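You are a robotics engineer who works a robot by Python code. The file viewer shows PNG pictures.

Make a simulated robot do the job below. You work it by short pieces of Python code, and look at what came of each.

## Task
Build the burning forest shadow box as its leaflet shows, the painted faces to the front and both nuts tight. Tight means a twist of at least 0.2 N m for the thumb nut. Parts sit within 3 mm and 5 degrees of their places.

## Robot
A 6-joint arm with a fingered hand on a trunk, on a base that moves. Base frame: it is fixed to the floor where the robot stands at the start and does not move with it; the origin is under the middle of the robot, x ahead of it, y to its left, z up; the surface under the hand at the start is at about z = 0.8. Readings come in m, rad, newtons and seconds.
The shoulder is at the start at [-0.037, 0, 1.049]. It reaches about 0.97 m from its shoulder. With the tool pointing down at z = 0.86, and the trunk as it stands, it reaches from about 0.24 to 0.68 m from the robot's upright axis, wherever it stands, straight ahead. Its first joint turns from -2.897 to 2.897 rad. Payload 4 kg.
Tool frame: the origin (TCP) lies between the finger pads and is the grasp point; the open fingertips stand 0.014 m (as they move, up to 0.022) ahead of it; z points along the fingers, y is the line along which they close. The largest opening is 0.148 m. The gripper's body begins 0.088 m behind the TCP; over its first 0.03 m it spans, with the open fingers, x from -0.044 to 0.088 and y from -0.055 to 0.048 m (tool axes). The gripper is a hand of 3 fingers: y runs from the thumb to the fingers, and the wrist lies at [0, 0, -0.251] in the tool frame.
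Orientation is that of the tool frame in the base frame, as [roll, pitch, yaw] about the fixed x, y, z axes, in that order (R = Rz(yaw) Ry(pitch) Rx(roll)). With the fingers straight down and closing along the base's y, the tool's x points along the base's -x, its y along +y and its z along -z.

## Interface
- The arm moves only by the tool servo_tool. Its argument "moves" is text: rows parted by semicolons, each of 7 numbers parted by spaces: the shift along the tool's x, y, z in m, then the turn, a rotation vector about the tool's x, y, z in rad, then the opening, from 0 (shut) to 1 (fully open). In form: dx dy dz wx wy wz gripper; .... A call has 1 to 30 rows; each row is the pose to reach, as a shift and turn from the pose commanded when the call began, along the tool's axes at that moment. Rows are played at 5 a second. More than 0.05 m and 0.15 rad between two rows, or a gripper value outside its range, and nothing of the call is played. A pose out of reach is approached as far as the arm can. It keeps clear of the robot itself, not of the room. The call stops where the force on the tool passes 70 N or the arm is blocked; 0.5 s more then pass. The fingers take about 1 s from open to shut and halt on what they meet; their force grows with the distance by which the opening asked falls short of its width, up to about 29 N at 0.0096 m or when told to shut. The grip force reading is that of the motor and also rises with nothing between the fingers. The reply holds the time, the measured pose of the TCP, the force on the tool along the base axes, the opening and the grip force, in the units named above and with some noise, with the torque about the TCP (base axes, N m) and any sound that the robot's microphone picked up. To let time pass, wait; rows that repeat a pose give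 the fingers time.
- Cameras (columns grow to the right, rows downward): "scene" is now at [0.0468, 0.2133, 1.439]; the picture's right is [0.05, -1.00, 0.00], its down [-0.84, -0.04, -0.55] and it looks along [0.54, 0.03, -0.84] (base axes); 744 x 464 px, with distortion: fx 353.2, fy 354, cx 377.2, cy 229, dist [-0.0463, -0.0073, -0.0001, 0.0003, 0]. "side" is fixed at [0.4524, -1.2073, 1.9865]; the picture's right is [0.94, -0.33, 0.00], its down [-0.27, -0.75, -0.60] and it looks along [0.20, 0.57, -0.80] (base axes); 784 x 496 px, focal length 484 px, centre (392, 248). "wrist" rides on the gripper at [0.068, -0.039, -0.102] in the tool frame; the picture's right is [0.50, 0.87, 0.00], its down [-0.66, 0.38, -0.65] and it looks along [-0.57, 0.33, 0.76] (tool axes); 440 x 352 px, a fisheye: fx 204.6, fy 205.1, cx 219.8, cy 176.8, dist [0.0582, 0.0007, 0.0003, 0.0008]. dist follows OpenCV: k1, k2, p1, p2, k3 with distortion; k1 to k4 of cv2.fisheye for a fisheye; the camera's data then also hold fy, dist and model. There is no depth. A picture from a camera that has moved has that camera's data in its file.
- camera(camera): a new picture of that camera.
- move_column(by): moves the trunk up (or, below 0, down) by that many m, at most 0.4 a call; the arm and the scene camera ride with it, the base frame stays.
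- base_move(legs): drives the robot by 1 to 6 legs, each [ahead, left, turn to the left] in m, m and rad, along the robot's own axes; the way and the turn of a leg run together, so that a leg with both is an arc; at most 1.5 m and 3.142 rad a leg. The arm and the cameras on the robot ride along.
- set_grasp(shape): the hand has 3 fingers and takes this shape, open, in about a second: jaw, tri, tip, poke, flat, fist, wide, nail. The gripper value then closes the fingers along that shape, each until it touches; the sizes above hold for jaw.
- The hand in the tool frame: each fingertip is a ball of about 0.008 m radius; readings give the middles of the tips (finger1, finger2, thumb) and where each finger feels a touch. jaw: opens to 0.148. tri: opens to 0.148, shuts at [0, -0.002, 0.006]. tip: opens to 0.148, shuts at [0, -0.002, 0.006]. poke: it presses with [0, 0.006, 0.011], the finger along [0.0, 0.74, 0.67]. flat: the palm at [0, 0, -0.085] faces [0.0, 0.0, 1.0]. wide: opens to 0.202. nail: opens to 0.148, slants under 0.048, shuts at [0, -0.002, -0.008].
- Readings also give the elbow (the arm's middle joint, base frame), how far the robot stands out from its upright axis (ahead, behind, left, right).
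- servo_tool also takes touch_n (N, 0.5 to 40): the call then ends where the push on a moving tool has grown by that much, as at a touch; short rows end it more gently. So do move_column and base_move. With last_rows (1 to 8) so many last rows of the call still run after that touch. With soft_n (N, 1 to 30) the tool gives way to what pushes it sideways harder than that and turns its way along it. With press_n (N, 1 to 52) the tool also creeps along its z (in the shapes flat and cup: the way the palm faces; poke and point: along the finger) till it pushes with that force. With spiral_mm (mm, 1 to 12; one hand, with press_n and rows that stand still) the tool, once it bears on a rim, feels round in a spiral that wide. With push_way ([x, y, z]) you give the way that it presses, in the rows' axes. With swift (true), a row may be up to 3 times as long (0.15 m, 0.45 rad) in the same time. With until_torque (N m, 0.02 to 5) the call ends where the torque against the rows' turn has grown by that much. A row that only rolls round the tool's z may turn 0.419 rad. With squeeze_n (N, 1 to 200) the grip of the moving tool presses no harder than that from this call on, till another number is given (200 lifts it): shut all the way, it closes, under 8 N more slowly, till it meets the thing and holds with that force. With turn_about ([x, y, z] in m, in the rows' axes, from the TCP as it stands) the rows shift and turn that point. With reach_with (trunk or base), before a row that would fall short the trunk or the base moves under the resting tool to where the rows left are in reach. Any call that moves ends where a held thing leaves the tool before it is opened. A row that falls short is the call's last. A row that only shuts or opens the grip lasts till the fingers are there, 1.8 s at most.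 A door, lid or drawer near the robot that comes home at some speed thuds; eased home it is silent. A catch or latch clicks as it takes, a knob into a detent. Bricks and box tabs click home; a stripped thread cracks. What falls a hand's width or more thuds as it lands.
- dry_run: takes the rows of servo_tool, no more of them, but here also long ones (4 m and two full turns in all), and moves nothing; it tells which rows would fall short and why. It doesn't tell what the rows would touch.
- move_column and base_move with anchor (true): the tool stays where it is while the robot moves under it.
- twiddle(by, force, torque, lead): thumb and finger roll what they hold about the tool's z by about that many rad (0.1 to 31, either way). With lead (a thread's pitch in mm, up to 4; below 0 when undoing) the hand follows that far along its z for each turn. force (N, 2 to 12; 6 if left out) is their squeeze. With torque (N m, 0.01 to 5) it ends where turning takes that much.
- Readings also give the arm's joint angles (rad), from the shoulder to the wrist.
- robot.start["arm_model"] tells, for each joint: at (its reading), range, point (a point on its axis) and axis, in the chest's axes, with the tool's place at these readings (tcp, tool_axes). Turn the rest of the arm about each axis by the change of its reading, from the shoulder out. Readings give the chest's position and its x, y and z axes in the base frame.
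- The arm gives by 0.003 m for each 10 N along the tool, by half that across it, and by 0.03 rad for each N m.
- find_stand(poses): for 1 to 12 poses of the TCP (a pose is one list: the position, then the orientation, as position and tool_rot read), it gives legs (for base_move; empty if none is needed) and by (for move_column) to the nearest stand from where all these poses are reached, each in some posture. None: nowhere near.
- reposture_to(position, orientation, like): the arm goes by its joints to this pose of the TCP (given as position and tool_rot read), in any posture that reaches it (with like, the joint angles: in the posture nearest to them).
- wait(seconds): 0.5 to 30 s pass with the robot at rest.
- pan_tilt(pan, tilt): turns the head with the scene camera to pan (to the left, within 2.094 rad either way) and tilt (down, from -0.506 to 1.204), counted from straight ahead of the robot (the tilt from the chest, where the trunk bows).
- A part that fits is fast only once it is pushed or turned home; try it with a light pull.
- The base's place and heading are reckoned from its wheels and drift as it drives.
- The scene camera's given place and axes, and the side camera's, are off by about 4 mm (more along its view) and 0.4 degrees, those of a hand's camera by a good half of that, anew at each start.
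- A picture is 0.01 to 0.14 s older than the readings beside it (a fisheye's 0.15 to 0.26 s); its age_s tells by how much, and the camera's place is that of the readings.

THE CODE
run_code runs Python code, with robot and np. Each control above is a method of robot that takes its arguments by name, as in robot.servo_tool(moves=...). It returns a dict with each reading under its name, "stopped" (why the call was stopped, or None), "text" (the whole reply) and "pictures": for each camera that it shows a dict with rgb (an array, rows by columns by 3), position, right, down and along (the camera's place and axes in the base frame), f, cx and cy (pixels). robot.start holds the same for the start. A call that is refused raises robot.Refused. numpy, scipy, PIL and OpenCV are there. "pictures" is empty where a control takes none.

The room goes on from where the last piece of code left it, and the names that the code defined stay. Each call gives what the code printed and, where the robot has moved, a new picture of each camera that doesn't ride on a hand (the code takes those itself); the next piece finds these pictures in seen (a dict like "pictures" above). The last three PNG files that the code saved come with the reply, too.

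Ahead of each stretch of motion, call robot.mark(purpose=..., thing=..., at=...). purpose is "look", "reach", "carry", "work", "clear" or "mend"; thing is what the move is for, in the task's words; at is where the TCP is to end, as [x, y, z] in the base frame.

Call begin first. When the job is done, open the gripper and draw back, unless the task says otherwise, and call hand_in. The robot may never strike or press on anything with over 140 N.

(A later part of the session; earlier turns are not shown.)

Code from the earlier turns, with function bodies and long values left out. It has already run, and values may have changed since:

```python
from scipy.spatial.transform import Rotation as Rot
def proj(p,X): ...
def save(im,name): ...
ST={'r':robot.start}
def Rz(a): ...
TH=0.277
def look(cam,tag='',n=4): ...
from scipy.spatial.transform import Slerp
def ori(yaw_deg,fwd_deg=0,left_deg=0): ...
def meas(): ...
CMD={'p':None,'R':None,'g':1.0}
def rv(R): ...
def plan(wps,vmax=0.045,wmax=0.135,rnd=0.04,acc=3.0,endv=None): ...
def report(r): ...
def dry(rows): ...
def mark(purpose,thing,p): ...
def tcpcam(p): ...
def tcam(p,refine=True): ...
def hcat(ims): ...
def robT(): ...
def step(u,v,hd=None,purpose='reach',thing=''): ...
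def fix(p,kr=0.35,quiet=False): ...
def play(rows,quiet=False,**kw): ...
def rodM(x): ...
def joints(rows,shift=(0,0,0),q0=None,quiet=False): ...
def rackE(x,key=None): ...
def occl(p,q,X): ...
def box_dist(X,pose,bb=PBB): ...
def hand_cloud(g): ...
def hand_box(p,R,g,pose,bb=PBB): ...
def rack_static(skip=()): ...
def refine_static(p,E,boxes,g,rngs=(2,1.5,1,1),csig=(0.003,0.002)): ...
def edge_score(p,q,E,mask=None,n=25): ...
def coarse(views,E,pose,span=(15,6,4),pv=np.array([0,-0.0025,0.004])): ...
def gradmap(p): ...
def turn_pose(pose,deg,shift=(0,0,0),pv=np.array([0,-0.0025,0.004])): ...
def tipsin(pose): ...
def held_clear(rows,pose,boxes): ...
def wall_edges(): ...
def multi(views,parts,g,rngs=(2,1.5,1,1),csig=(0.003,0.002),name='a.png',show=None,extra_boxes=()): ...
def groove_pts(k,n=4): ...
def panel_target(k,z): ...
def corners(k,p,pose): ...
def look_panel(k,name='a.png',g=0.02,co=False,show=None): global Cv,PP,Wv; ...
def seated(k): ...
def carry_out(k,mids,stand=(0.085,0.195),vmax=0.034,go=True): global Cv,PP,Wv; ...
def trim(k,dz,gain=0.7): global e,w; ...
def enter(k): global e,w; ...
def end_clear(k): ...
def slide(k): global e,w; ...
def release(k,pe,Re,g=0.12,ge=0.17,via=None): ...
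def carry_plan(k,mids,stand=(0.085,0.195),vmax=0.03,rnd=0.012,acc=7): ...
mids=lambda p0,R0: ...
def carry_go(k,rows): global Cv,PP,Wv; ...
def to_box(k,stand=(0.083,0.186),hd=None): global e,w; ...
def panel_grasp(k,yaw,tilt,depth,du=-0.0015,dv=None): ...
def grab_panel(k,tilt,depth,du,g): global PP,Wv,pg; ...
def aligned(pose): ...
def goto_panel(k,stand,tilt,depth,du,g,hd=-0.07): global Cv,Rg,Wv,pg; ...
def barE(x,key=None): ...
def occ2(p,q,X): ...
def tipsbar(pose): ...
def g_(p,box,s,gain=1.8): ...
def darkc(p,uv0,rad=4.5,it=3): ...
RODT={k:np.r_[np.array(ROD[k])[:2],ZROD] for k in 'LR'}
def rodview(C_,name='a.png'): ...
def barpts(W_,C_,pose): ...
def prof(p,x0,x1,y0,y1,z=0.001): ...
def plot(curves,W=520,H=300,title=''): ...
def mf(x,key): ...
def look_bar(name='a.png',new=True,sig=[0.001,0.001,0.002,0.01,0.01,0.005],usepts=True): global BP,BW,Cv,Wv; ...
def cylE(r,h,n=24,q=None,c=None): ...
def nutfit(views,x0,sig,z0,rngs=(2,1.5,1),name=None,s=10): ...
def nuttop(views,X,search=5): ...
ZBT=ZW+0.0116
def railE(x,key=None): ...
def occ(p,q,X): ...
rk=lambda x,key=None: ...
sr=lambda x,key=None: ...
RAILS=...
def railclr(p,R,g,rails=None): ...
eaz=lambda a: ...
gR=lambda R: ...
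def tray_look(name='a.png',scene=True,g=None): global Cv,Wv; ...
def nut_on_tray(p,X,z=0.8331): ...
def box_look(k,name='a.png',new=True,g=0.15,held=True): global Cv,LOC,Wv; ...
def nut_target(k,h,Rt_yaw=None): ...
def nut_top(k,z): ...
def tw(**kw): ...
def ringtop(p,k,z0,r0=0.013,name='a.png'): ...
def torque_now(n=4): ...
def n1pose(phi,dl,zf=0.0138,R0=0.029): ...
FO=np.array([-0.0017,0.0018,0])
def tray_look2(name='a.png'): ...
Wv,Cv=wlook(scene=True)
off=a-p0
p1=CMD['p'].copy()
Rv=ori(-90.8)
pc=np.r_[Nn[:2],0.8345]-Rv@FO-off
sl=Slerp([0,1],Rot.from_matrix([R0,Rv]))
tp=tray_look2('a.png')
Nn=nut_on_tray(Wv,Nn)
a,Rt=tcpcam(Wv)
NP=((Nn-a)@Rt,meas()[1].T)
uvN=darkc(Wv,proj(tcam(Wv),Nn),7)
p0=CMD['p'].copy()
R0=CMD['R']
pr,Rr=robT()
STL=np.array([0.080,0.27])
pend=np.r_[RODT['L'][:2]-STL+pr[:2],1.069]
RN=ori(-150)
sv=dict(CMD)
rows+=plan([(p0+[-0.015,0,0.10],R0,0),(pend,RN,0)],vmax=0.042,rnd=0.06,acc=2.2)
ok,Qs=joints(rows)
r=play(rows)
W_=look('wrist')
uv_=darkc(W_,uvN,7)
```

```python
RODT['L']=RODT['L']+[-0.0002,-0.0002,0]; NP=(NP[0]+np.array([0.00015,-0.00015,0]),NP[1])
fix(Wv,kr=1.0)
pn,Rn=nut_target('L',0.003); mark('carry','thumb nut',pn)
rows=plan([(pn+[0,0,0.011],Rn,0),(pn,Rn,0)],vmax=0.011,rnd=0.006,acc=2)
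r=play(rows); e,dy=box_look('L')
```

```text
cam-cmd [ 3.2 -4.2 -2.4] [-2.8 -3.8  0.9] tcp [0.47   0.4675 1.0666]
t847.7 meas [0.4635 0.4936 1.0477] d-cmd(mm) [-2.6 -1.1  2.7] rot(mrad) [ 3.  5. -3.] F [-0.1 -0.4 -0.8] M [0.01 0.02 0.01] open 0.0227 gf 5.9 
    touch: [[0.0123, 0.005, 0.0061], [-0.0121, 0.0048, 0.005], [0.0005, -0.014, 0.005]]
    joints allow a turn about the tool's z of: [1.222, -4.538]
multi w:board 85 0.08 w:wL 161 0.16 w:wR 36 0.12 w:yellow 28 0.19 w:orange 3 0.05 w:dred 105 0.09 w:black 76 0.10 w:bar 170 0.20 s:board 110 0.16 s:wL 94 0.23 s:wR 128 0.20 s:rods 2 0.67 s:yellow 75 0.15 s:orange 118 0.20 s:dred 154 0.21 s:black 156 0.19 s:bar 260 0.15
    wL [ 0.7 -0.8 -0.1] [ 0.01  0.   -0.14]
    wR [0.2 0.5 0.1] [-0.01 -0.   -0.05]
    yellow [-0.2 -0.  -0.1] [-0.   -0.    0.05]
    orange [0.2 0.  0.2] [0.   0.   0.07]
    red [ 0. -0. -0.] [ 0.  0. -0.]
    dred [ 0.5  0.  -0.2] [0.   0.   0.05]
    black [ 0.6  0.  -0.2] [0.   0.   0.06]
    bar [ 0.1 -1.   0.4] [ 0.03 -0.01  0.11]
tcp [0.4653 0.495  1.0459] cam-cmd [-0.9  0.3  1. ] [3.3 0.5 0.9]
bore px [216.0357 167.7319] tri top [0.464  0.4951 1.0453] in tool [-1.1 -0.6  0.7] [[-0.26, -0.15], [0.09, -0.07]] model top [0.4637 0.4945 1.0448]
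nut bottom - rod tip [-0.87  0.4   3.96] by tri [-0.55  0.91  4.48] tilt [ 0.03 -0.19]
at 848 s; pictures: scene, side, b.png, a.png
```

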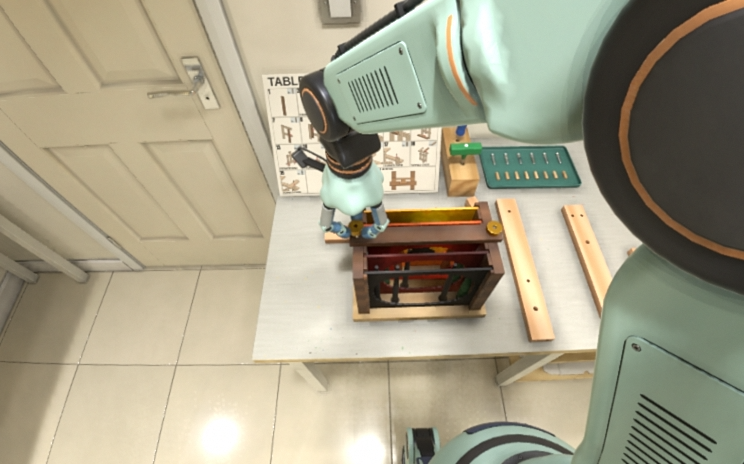

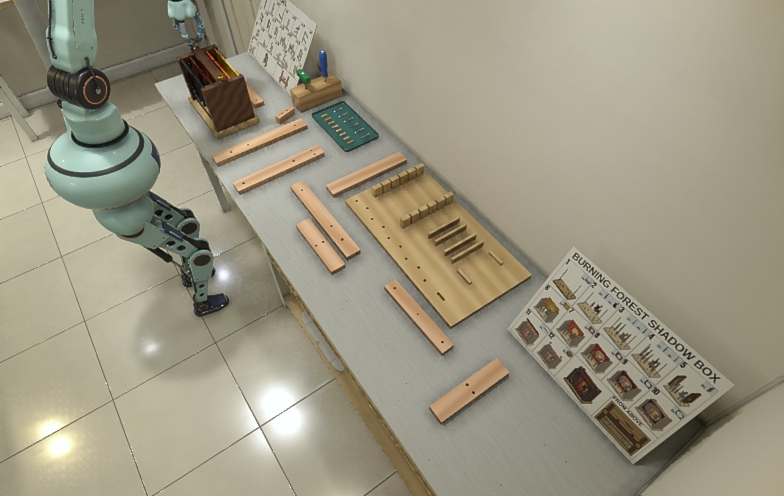

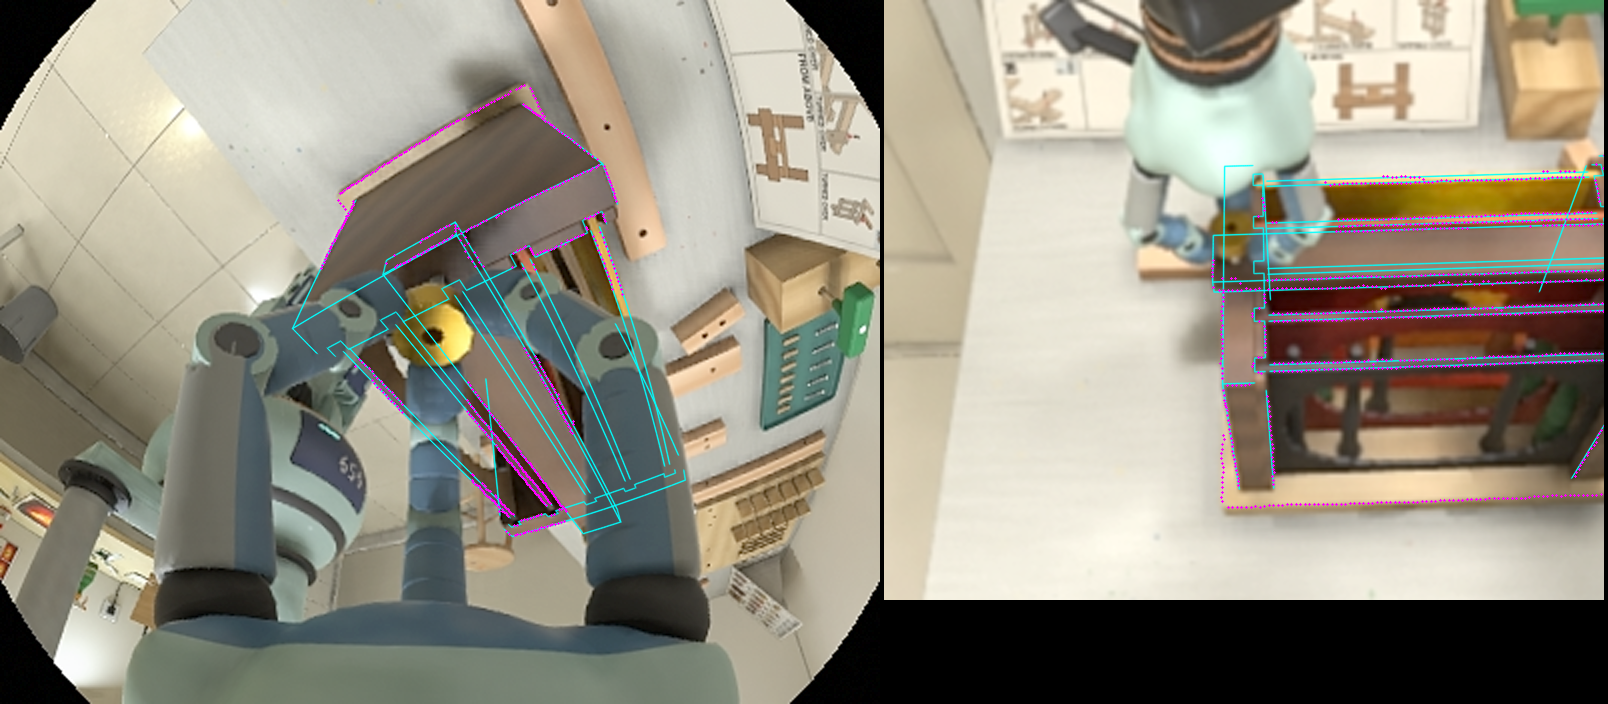

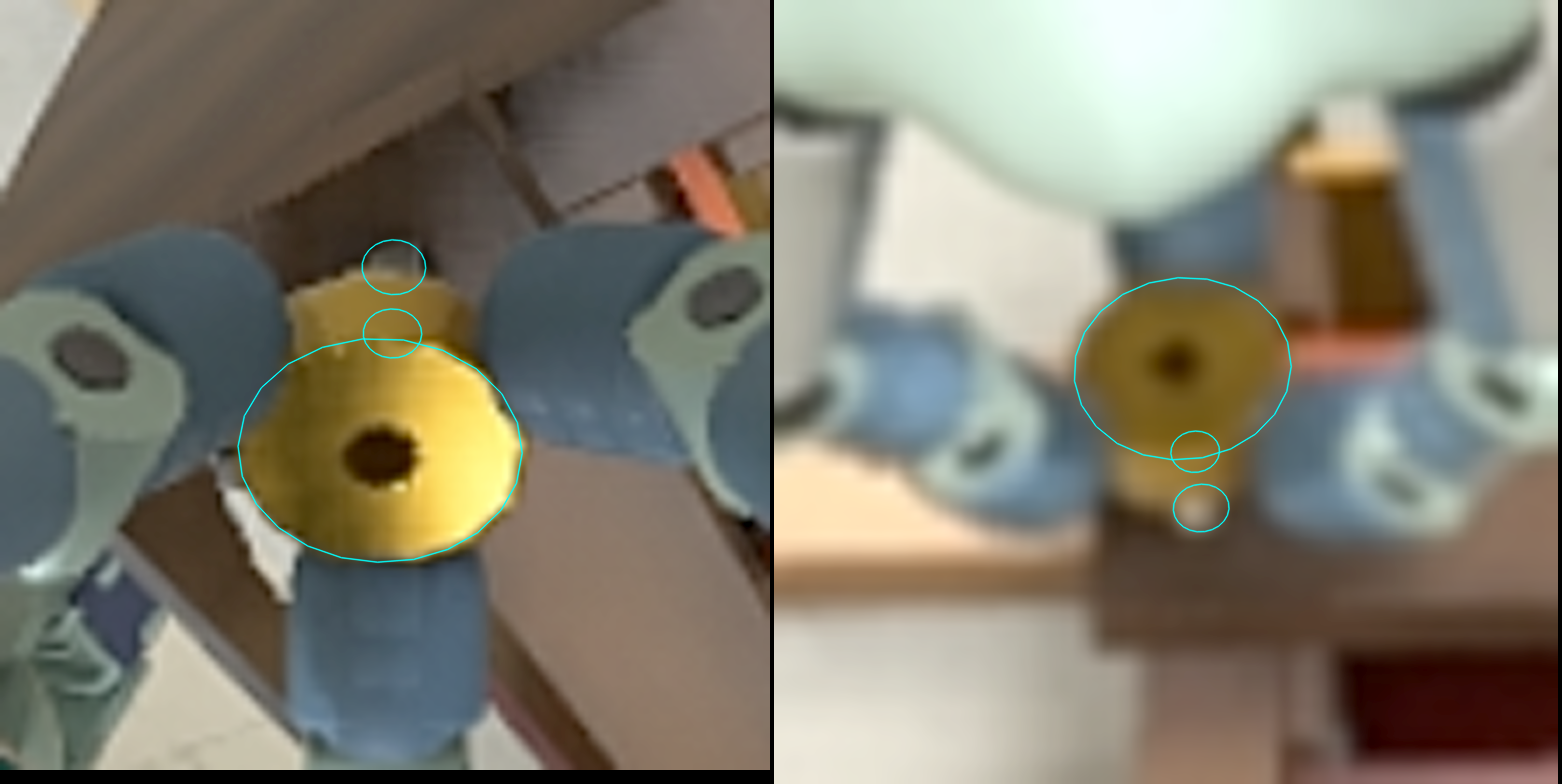

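```python
p0=CMD['p'].copy(); R0=CMD['R']; c=np.array([0.00055,-0.0005,0])
mark('carry','thumb nut',p0+c-[0,0,0.013])
rows=[(p0+c-[0,0,z*1e-3],R0,0) for z in (1.5,3.2,5,6.8,8.4,9.7,10.7,11.5,12.2,12.9,13.6,14.3)]
r=play(rows,touch_n=2.5); e,dy=box_look('L'); report(ST['r']); print(ST['r']['fingertips'])
```

```text
t850.7 meas [0.4644 0.494  1.0348] d-cmd(mm) [-2.3 -0.2  4.1] rot(mrad) [ 4.  3. -3.] F [-1.4  1.4 -0.7] M [-0.01 -0.02  0.03] open 0.0222 gf 5.8 | STOP: stopped in row 10: the force on the tool changed by as much as was asked; the commanded pose now lies on the row's line, as far along as the tool got
    touch: [[0.0123, 0.0044, 0.0051], [-0.012, 0.0043, 0.0068], [-0.0005, -0.0138, 0.0056]]
    joints allow a turn about the tool's z of: [1.222, -4.538]
multi w:board 86 0.14 w:wL 172 0.20 w:wR 36 0.11 w:yellow 20 0.17 w:dred 109 0.09 w:black 87 0.11 w:bar 160 0.17 s:board 108 0.17 s:wL 91 0.21 s:wR 128 0.21 s:rods 1 0.51 s:yellow 70 0.13 s:orange 121 0.20 s:dred 152 0.22 s:black 157 0.20 s:bar 266 0.15
    wL [ 0.6 -0.6  0. ] [ 0.01  0.   -0.12]
    wR [0.2 0.3 0. ] [-0.   -0.   -0.02]
    yellow [-0.2 -0.   0. ] [-0.   -0.    0.07]
    orange [0.5 0.  0.1] [-0.  0.  0.]
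    red [ 0. -0. -0.] [-0.  0.  0.]
    dred [ 0.5  0.  -0.1] [-0.    0.    0.02]
    black [ 0.7  0.  -0.2] [0.   0.   0.04]
    bar [-0.  -0.8  0.4] [ 0.02 -0.01  0.08]
tcp [0.4663 0.4945 1.0327] cam-cmd [-0.4  0.3  0.8] [3.3 1.  0.3]
bore px [215.542  167.8494] tri top [0.4647 0.4945 1.0319] in tool [-1.4 -0.8  0.8] [[-0.23, -0.14], [0.08, -0.06]] model top [0.4648 0.494  1.0315]
nut bottom - rod tip [ 0.17 -0.14 -9.27] by tri [ 0.1   0.32 -8.91] tilt [ 0.06 -0.19]
t851.2 meas [0.4647 0.4941 1.0352] d-cmd(mm) [-2.  -0.   3.3] rot(mrad) [ 3.  5. -3.] F [-2.1  0.7 -1.6] M [0.   0.01 0.02] open 0.0218 gf 5.9 
    mean force: [-1.07, 0.17, -0.19]
    touch: [[0.0112, 0.0035, 0.0066], [-0.0109, 0.0041, 0.0062], [0.0003, -0.0139, 0.0062]]
[[0.0155, 0.0077, 0.0061], [-0.0175, 0.0089, 0.006], [-0.0003, -0.0199, 0.0058]]
at 851 s; pictures: scene, side, b.png, a.png
```

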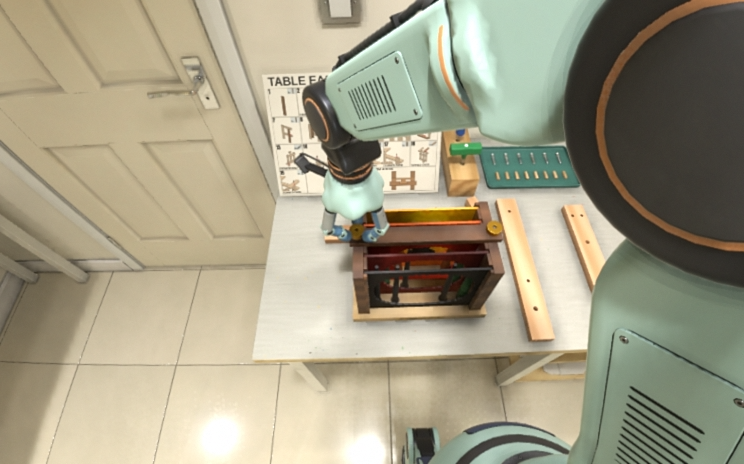

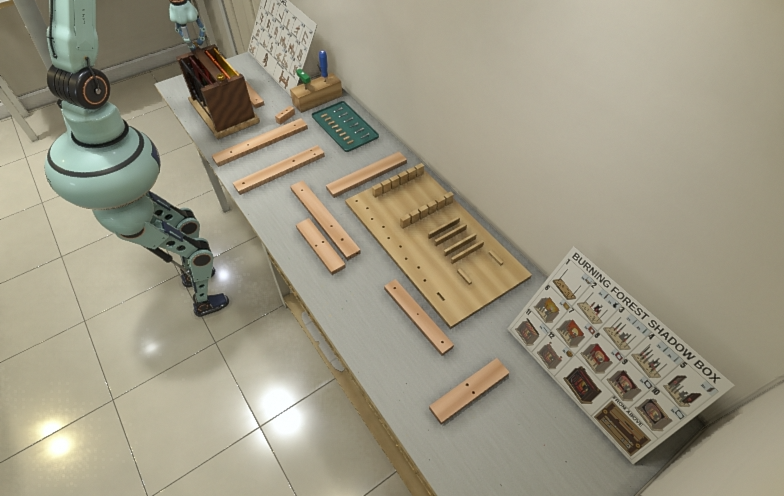

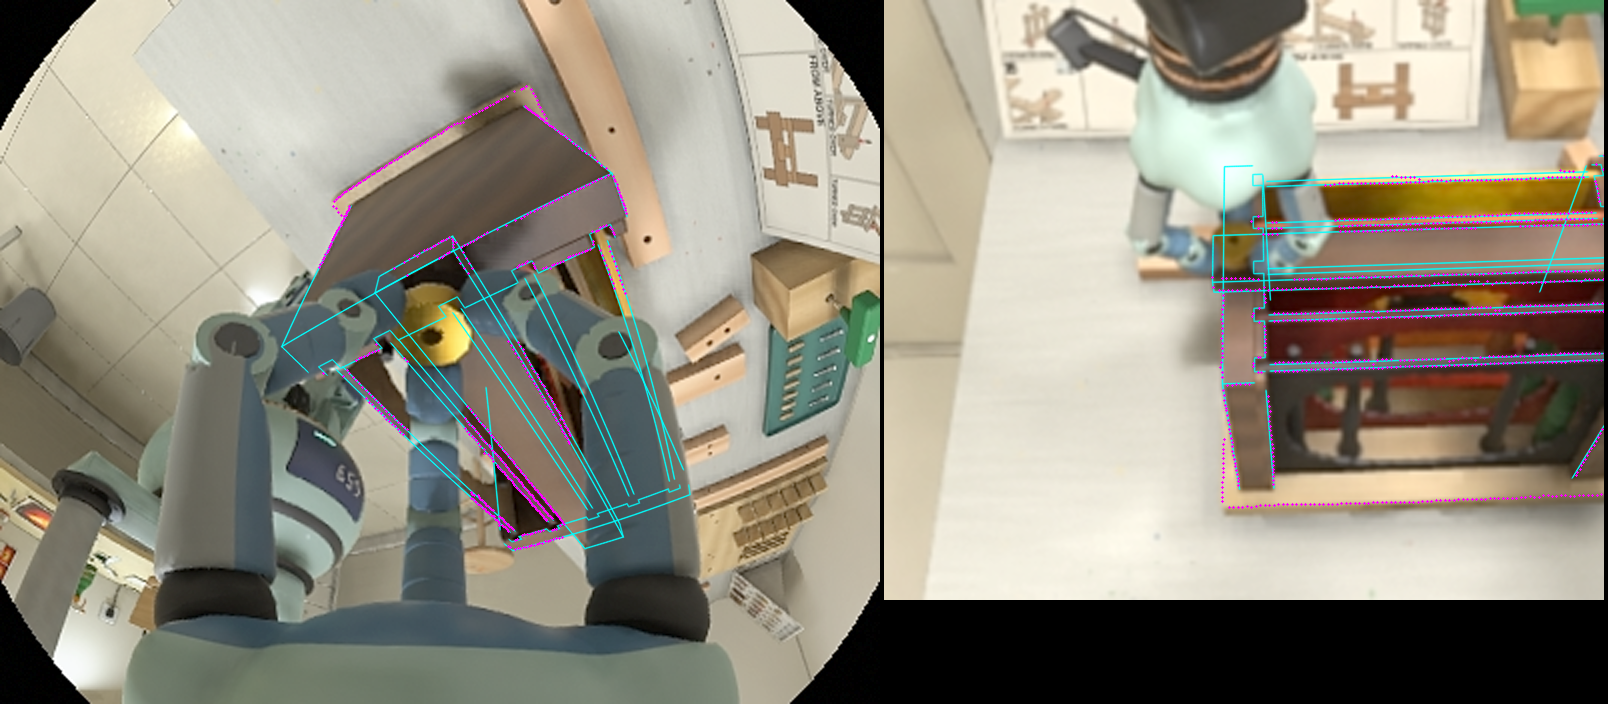

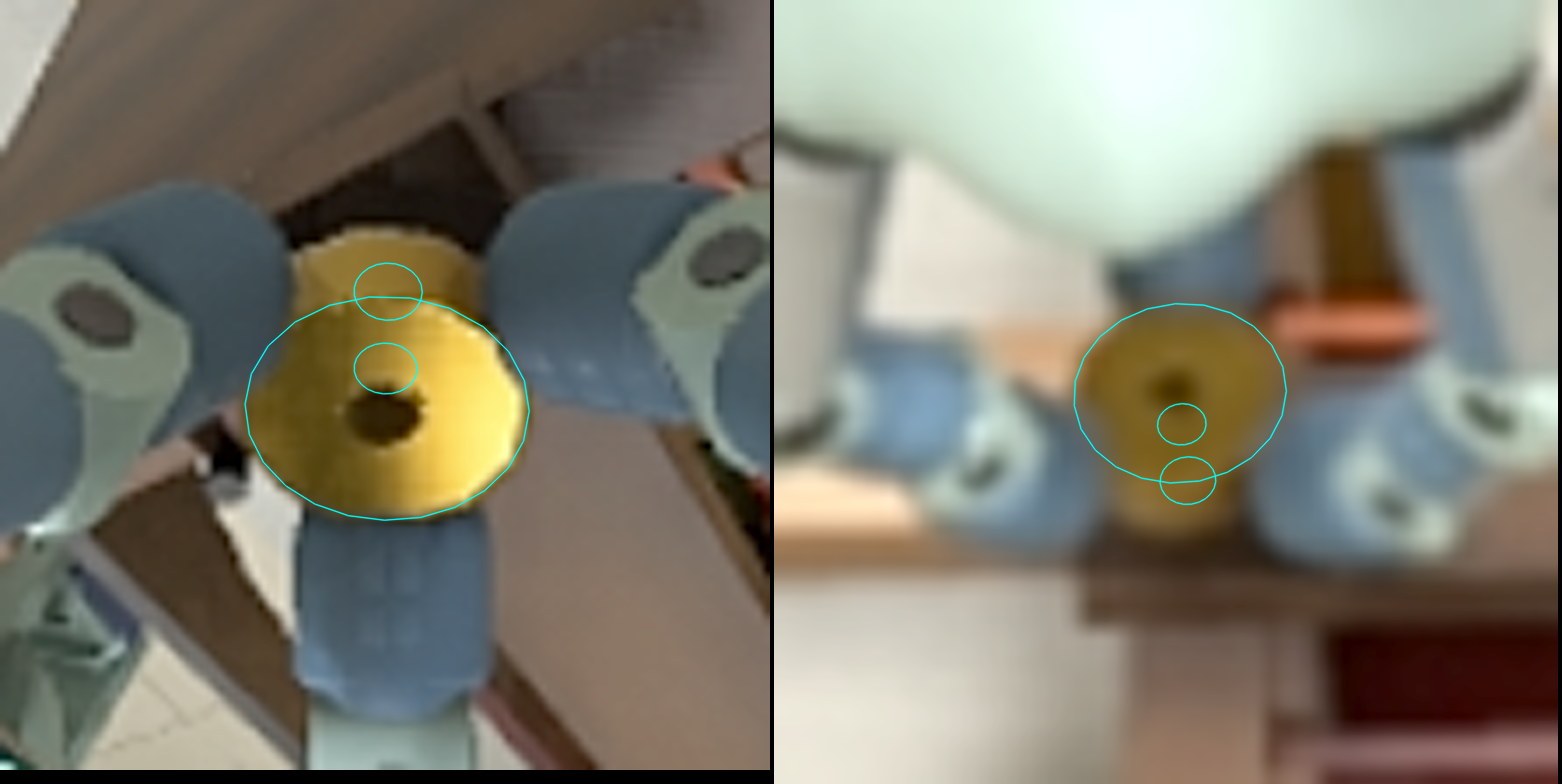

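```python
mark('work','thumb nut',CMD['p']-[0,0,0.004])
Y=nut_top('L',1.032)
r=tw(by=18.5,force=6,torque=0.12,lead=0.75)
box_look('L',held=False); ringtop(Wv,'L',ZBT+0.0175,name='c.png')
```

```text
nut top tri [0.4647 0.4945 1.0319] above bar 20.6 on axis (wrist) 20.4 [-0.17 -0.01] [[-0.23, -0.14], [0.08, -0.06]]
t917.1 meas [0.4635 0.4945 1.0299] d-cmd(mm) [-2.  -0.   3.3] rot(mrad) [ 1.  6. -3.] F [0.3 0.5 0.3] M [-0.01 -0.01  0.  ] open 0.0311 gf 0.0 
    mean force: [-0.14, 0.31, -0.09]
    fingers rolled: 18.5
    strokes: 7
moved [-1.1719  0.3266 -5.3   ] [-0.4401  0.5329 20.1679]
multi w:board 89 0.16 w:wL 159 0.10 w:wR 31 0.10 w:rods 11 0.35 w:orange 133 0.15 w:dred 40 0.12 w:black 110 0.13 w:bar 149 0.20 s:board 110 0.13 s:wL 91 0.20 s:wR 129 0.20 s:rods 2 0.66 s:yellow 71 0.14 s:orange 120 0.21 s:dred 154 0.21 s:black 156 0.21 s:bar 268 0.15
    wL [ 0.3 -0.6  0.1] [ 0.   -0.    0.08]
    wR [ 0.1  0.5 -0.1] [-0.01 -0.   -0.03]
    yellow [-0.3 -0.  -0.1] [-0.   -0.    0.04]
    orange [0.1 0.  0.3] [0.   0.   0.06]
    red [-0. -0.  0.] [-0. -0.  0.]
    dred [0.4 0.  0. ] [0.   0.   0.04]
    black [ 0.7  0.  -0.2] [-0.    0.    0.04]
    bar [-0.1 -0.6  0.5] [0.   0.01 0.02]
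tcp [0.4648 0.4952 1.0274] cam-cmd [-0.7  0.6  0.8] [1.9 1.3 2.7]
nut top above bar 17.2 r 12.9 n 48
at 918 s; pictures: scene, side, b.png, a.png, c.png
```

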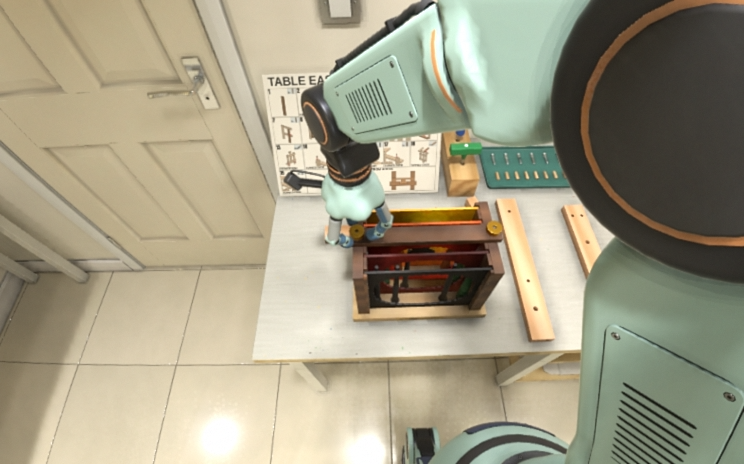

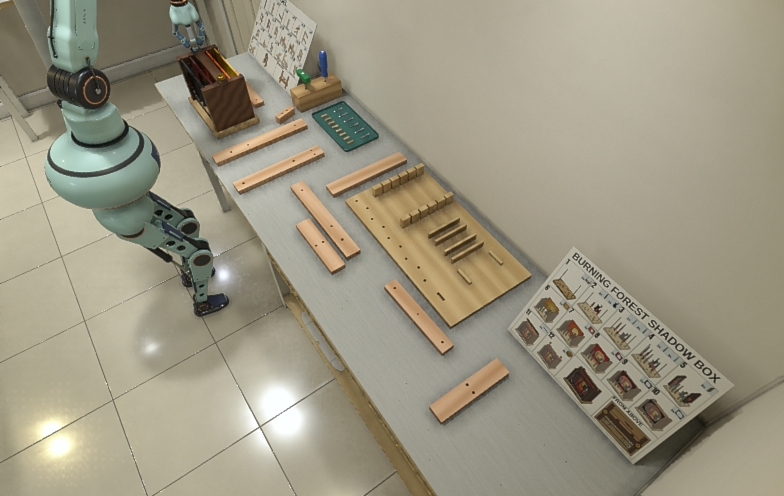

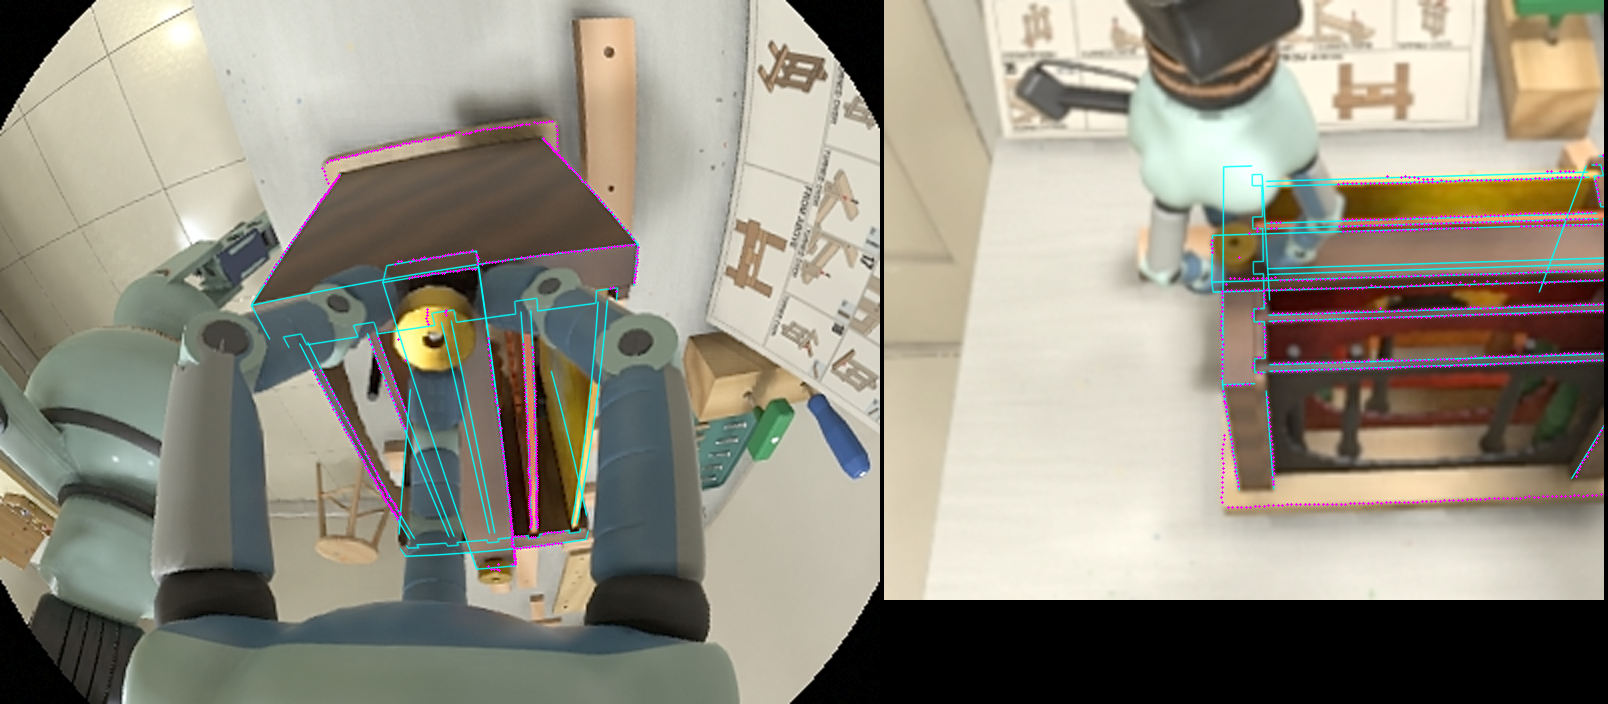

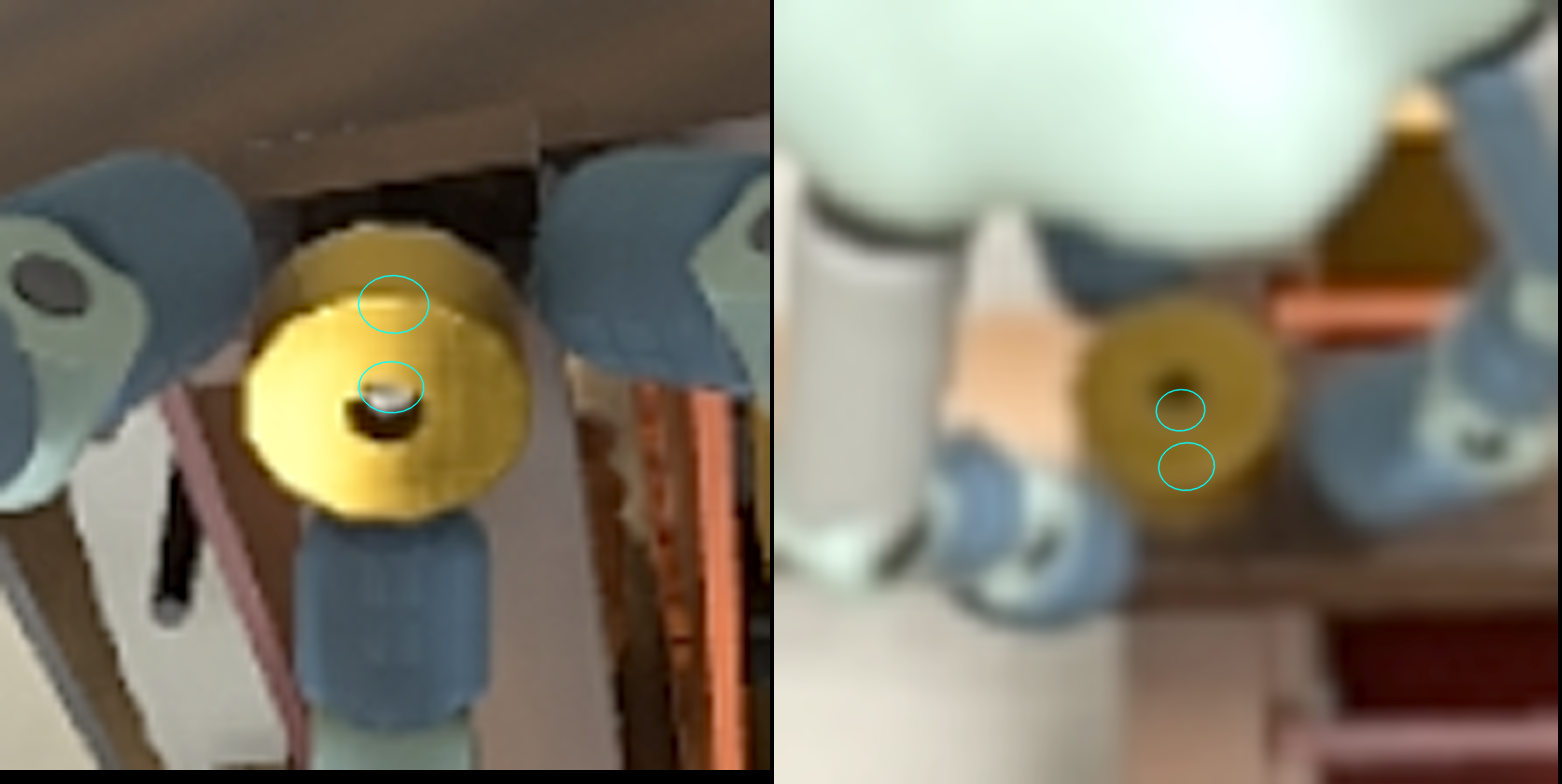

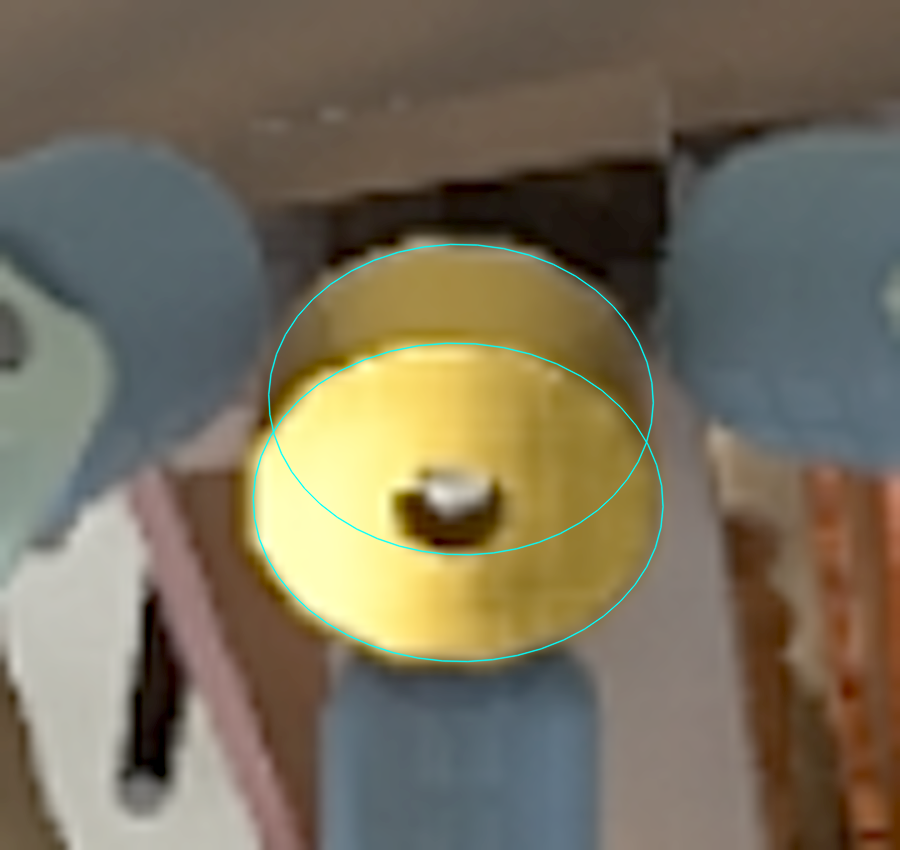

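```python
r=play([(CMD['p']+[0.0005,0,0.0025],CMD['R'],CMD['g'])])
r=tw(by=14,force=6,torque=0.12,lead=0.75)
box_look('L',held=False); ringtop(Wv,'L',ZBT+0.016,name='c.png')
```

```text
t918.2 meas [0.4634 0.4933 1.0326] d-cmd(mm) [-2.6 -1.2  3.5] rot(mrad) [ 3.  5. -3.] F [ 0.9  0.  -0.1] M [0.03 0.02 0.03] open 0.0312 gf 0.1 
    joints allow a turn about the tool's z of: [1.571, -4.189]
t963.1 meas [0.4646 0.4953 1.0298] d-cmd(mm) [-2.6 -1.2  3.5] rot(mrad) [-3.  4. -3.] F [-0.5  0.2 -0.7] M [ 0.01 -0.    0.  ] open 0.0339 gf 0.0 | STOP: the twist at the wrist rose to the torque asked for
    mean force: [0.76, 0.26, 0.2]
    fingers rolled: 8.116
    strokes: 5
moved [ 1.2179  1.9816 -2.8   ] [ 0.9168  0.5793 68.9809]
multi w:board 154 0.09 w:wL 211 0.20 w:wR 107 0.06 w:rods 5 0.37 w:yellow 78 0.15 w:orange 69 0.16 w:dred 75 0.08 w:black 181 0.09 w:bar 140 0.13 s:board 108 0.16 s:wL 85 0.21 s:wR 130 0.21 s:rods 1 0.82 s:yellow 85 0.17 s:orange 137 0.20 s:dred 153 0.18 s:black 155 0.21 s:bar 255 0.15
    wL [ 0.1 -0.4  0.2] [-0.   -0.01 -0.04]
    wR [-0.1  0.4  0.1] [-0.    0.   -0.03]
    yellow [-0.2 -0.  -0. ] [-0.01 -0.    0.08]
    orange [0.2 0.  0. ] [-0.01  0.    0.09]
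    red [ 0. -0. -0.] [-0. -0.  0.]
    dred [0.4 0.  0.1] [-0.    0.    0.07]
    black [ 0.7  0.  -0.1] [-0.    0.    0.06]
    bar [ 0.4 -0.7 -0. ] [-0.    0.01  0.03]
tcp [0.464  0.4964 1.0281] cam-cmd [-3.3 -0.1  1.8] [-2.5  0.3 -0.2]
nut top above bar 16.6 r 13.2 n 45
at 964 s; pictures: scene, side, b.png, a.png, c.png
```

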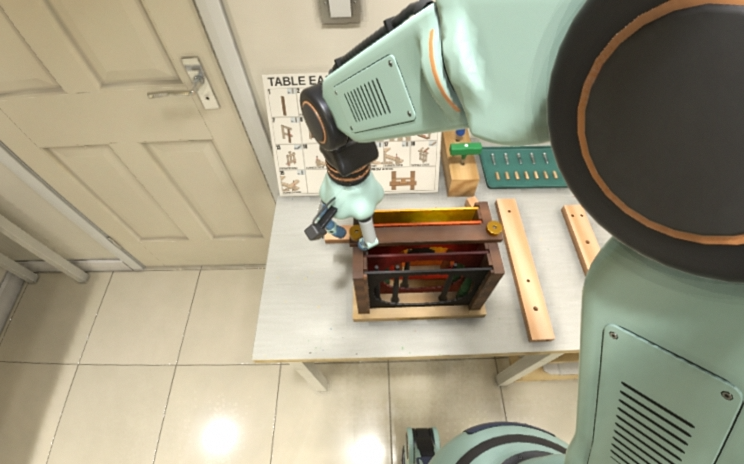

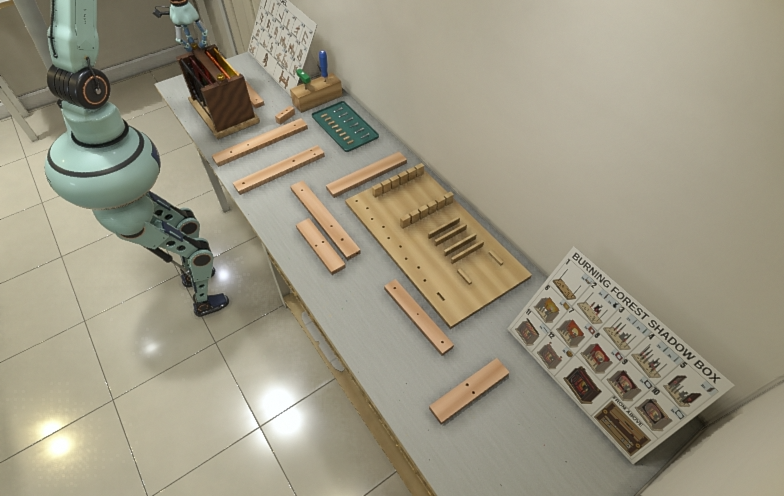

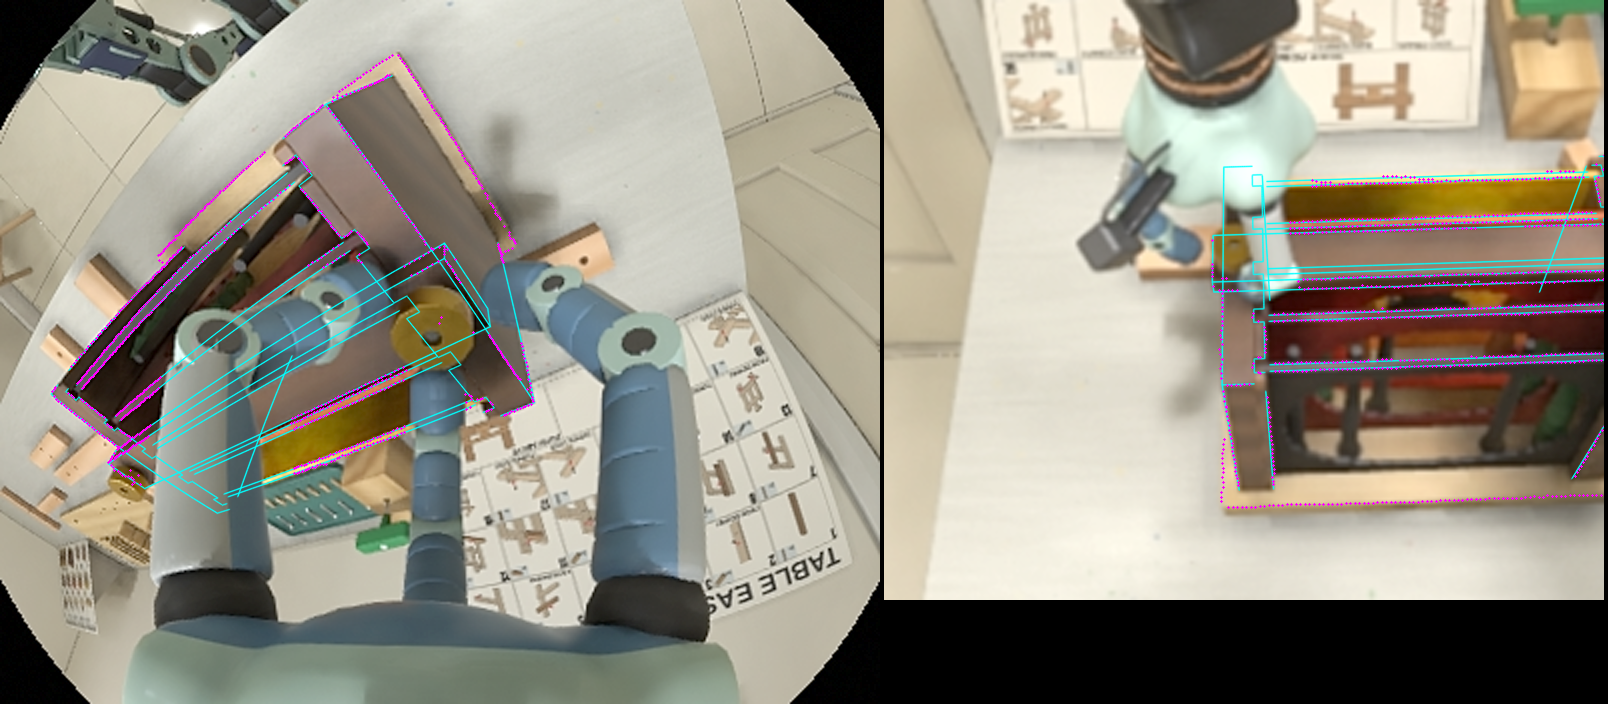

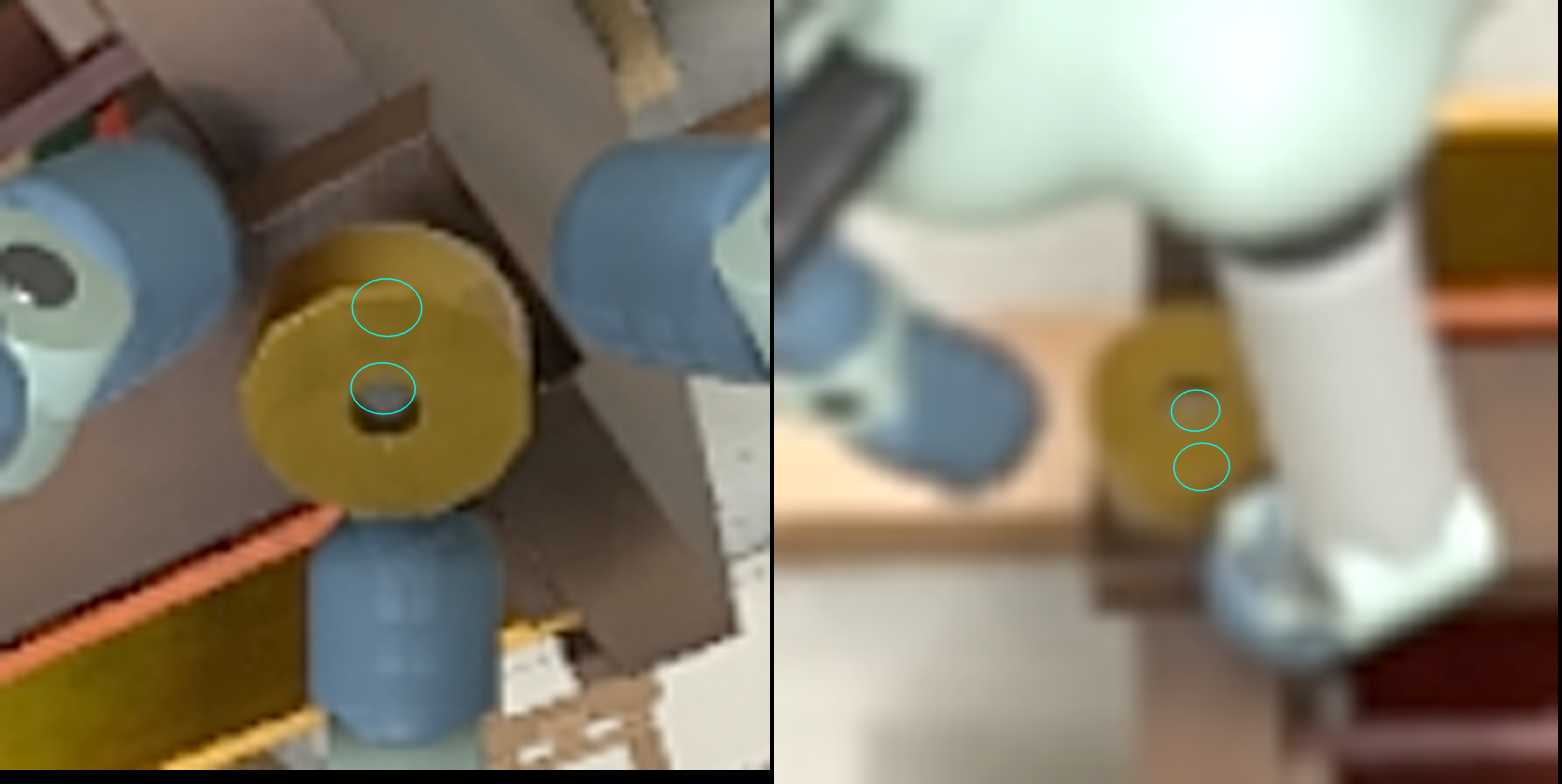

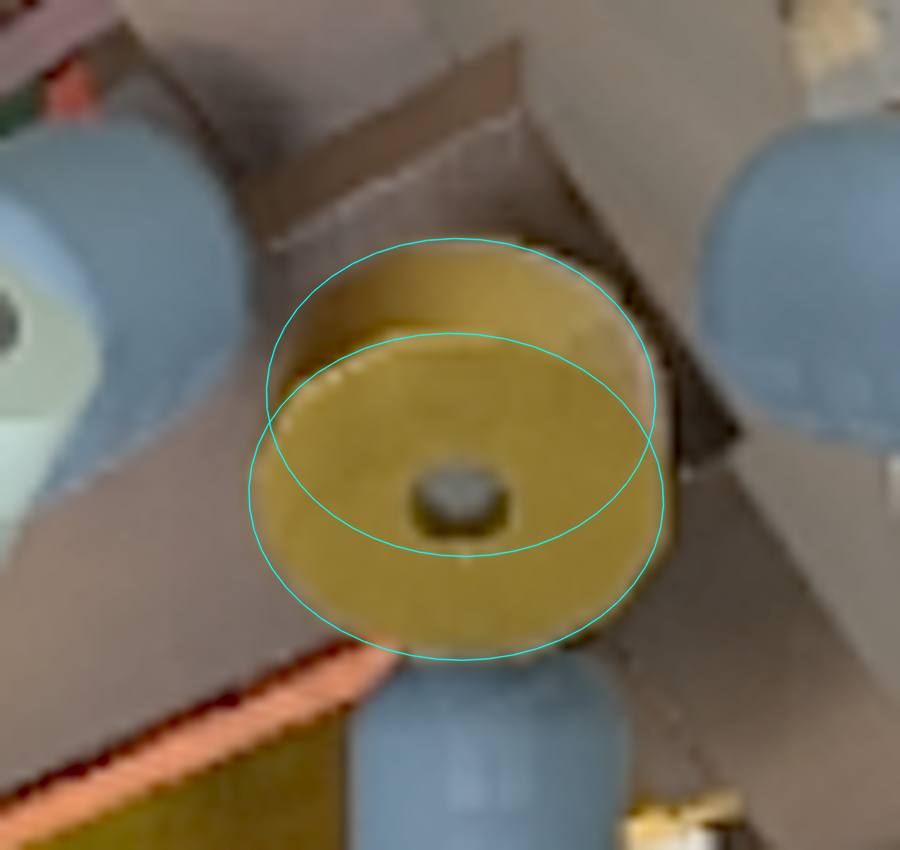

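```python
p0=CMD['p']+[0,0,0.0008]; R0=CMD['R']
mark('work','thumb nut',p0)
r=play([(p0,R0,0.27),(p0,R0,0)],squeeze_n=16); print(r['fingertips'])
rows=[(p0,Rz(-a)@R0,0) for a in np.arange(1,31)*0.05]
Rb=meas()[1]
r=play(rows,until_torque=0.28); print('turned',rv(meas()[1]@Rb.T).round(3),r['fingertips']); torque_now(2)
```

```text
t965.9 meas [0.4651 0.495  1.0298] d-cmd(mm) [-2.1 -1.5  2.7] rot(mrad) [-3.  4. -3.] F [-1.7 -1.5 -0.7] M [-0.01  0.04  0.05] open 0.0216 gf 16.4 
    touch: [[0.0102, 0.0061, 0.0047], [-0.0103, 0.006, 0.0047], [0.0011, -0.0142, 0.0055]]
    joints allow a turn about the tool's z of: [2.793, -2.967]
[[0.0136, 0.009, 0.0047], [-0.0152, 0.0101, 0.0049], [0.0004, -0.0187, 0.0062]]
t975.5 meas [0.4615 0.4905 1.0342] d-cmd(mm) [-5.7 -6.   7.1] rot(mrad) [-12.   6.   5.] F [-12.5 -13.    8. ] M [-0.26  0.11  0.17] open 0.0215 gf 16.7 
    touch: [[-0.0009, 0.0092, 0.0071], [-0.0072, 0.0051, 0.0063], [0.0021, -0.0149, 0.0058]]
    joints allow a turn about the tool's z of: [1.396, -4.538]
turned [-0.014 -0.01  -1.492] [[0.0007, 0.0128, 0.0001], [-0.0112, 0.0053, 0.0018], [0.0002, -0.0196, 0.006]]
Mz [np.float64(0.17), np.float64(0.23), np.float64(0.2)] mean 0.215 F [-12.04 -11.74   7.97]
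at 976 s; pictures: scene, side
```

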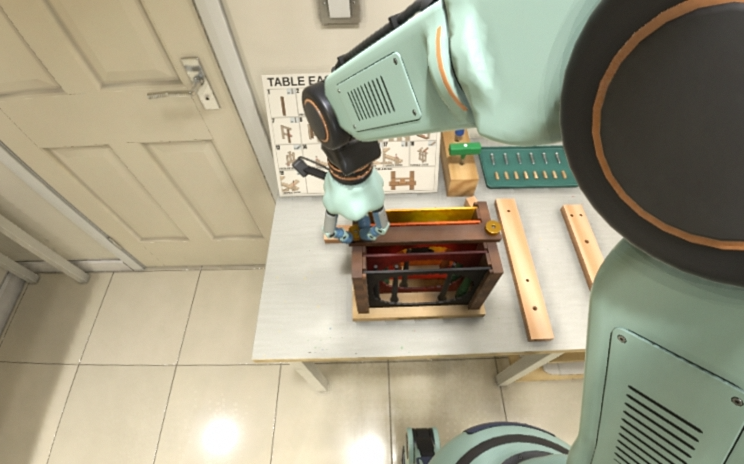

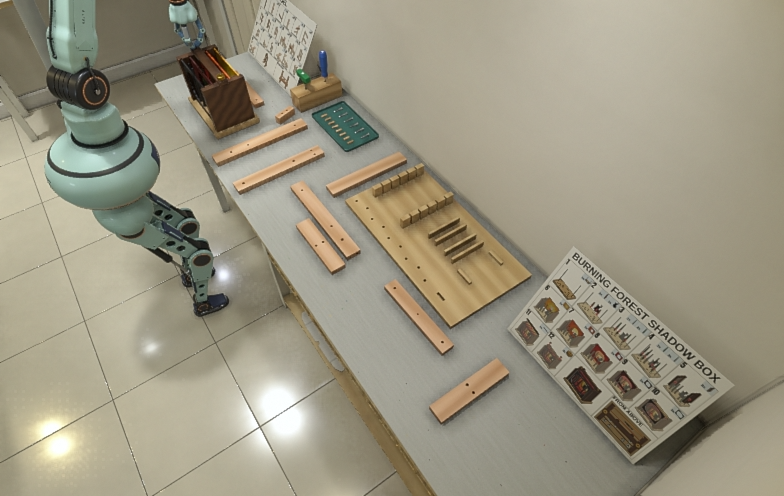

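```python
Wx=look('wrist'); Cx=look('scene')
save(hcat([g_(Wx,(120,80,320,280),4,1.4),g_(Cx,(320,170,520,330),5,1.0)]),'a.png')
```

```text
at 976 s; pictures: a.png
```

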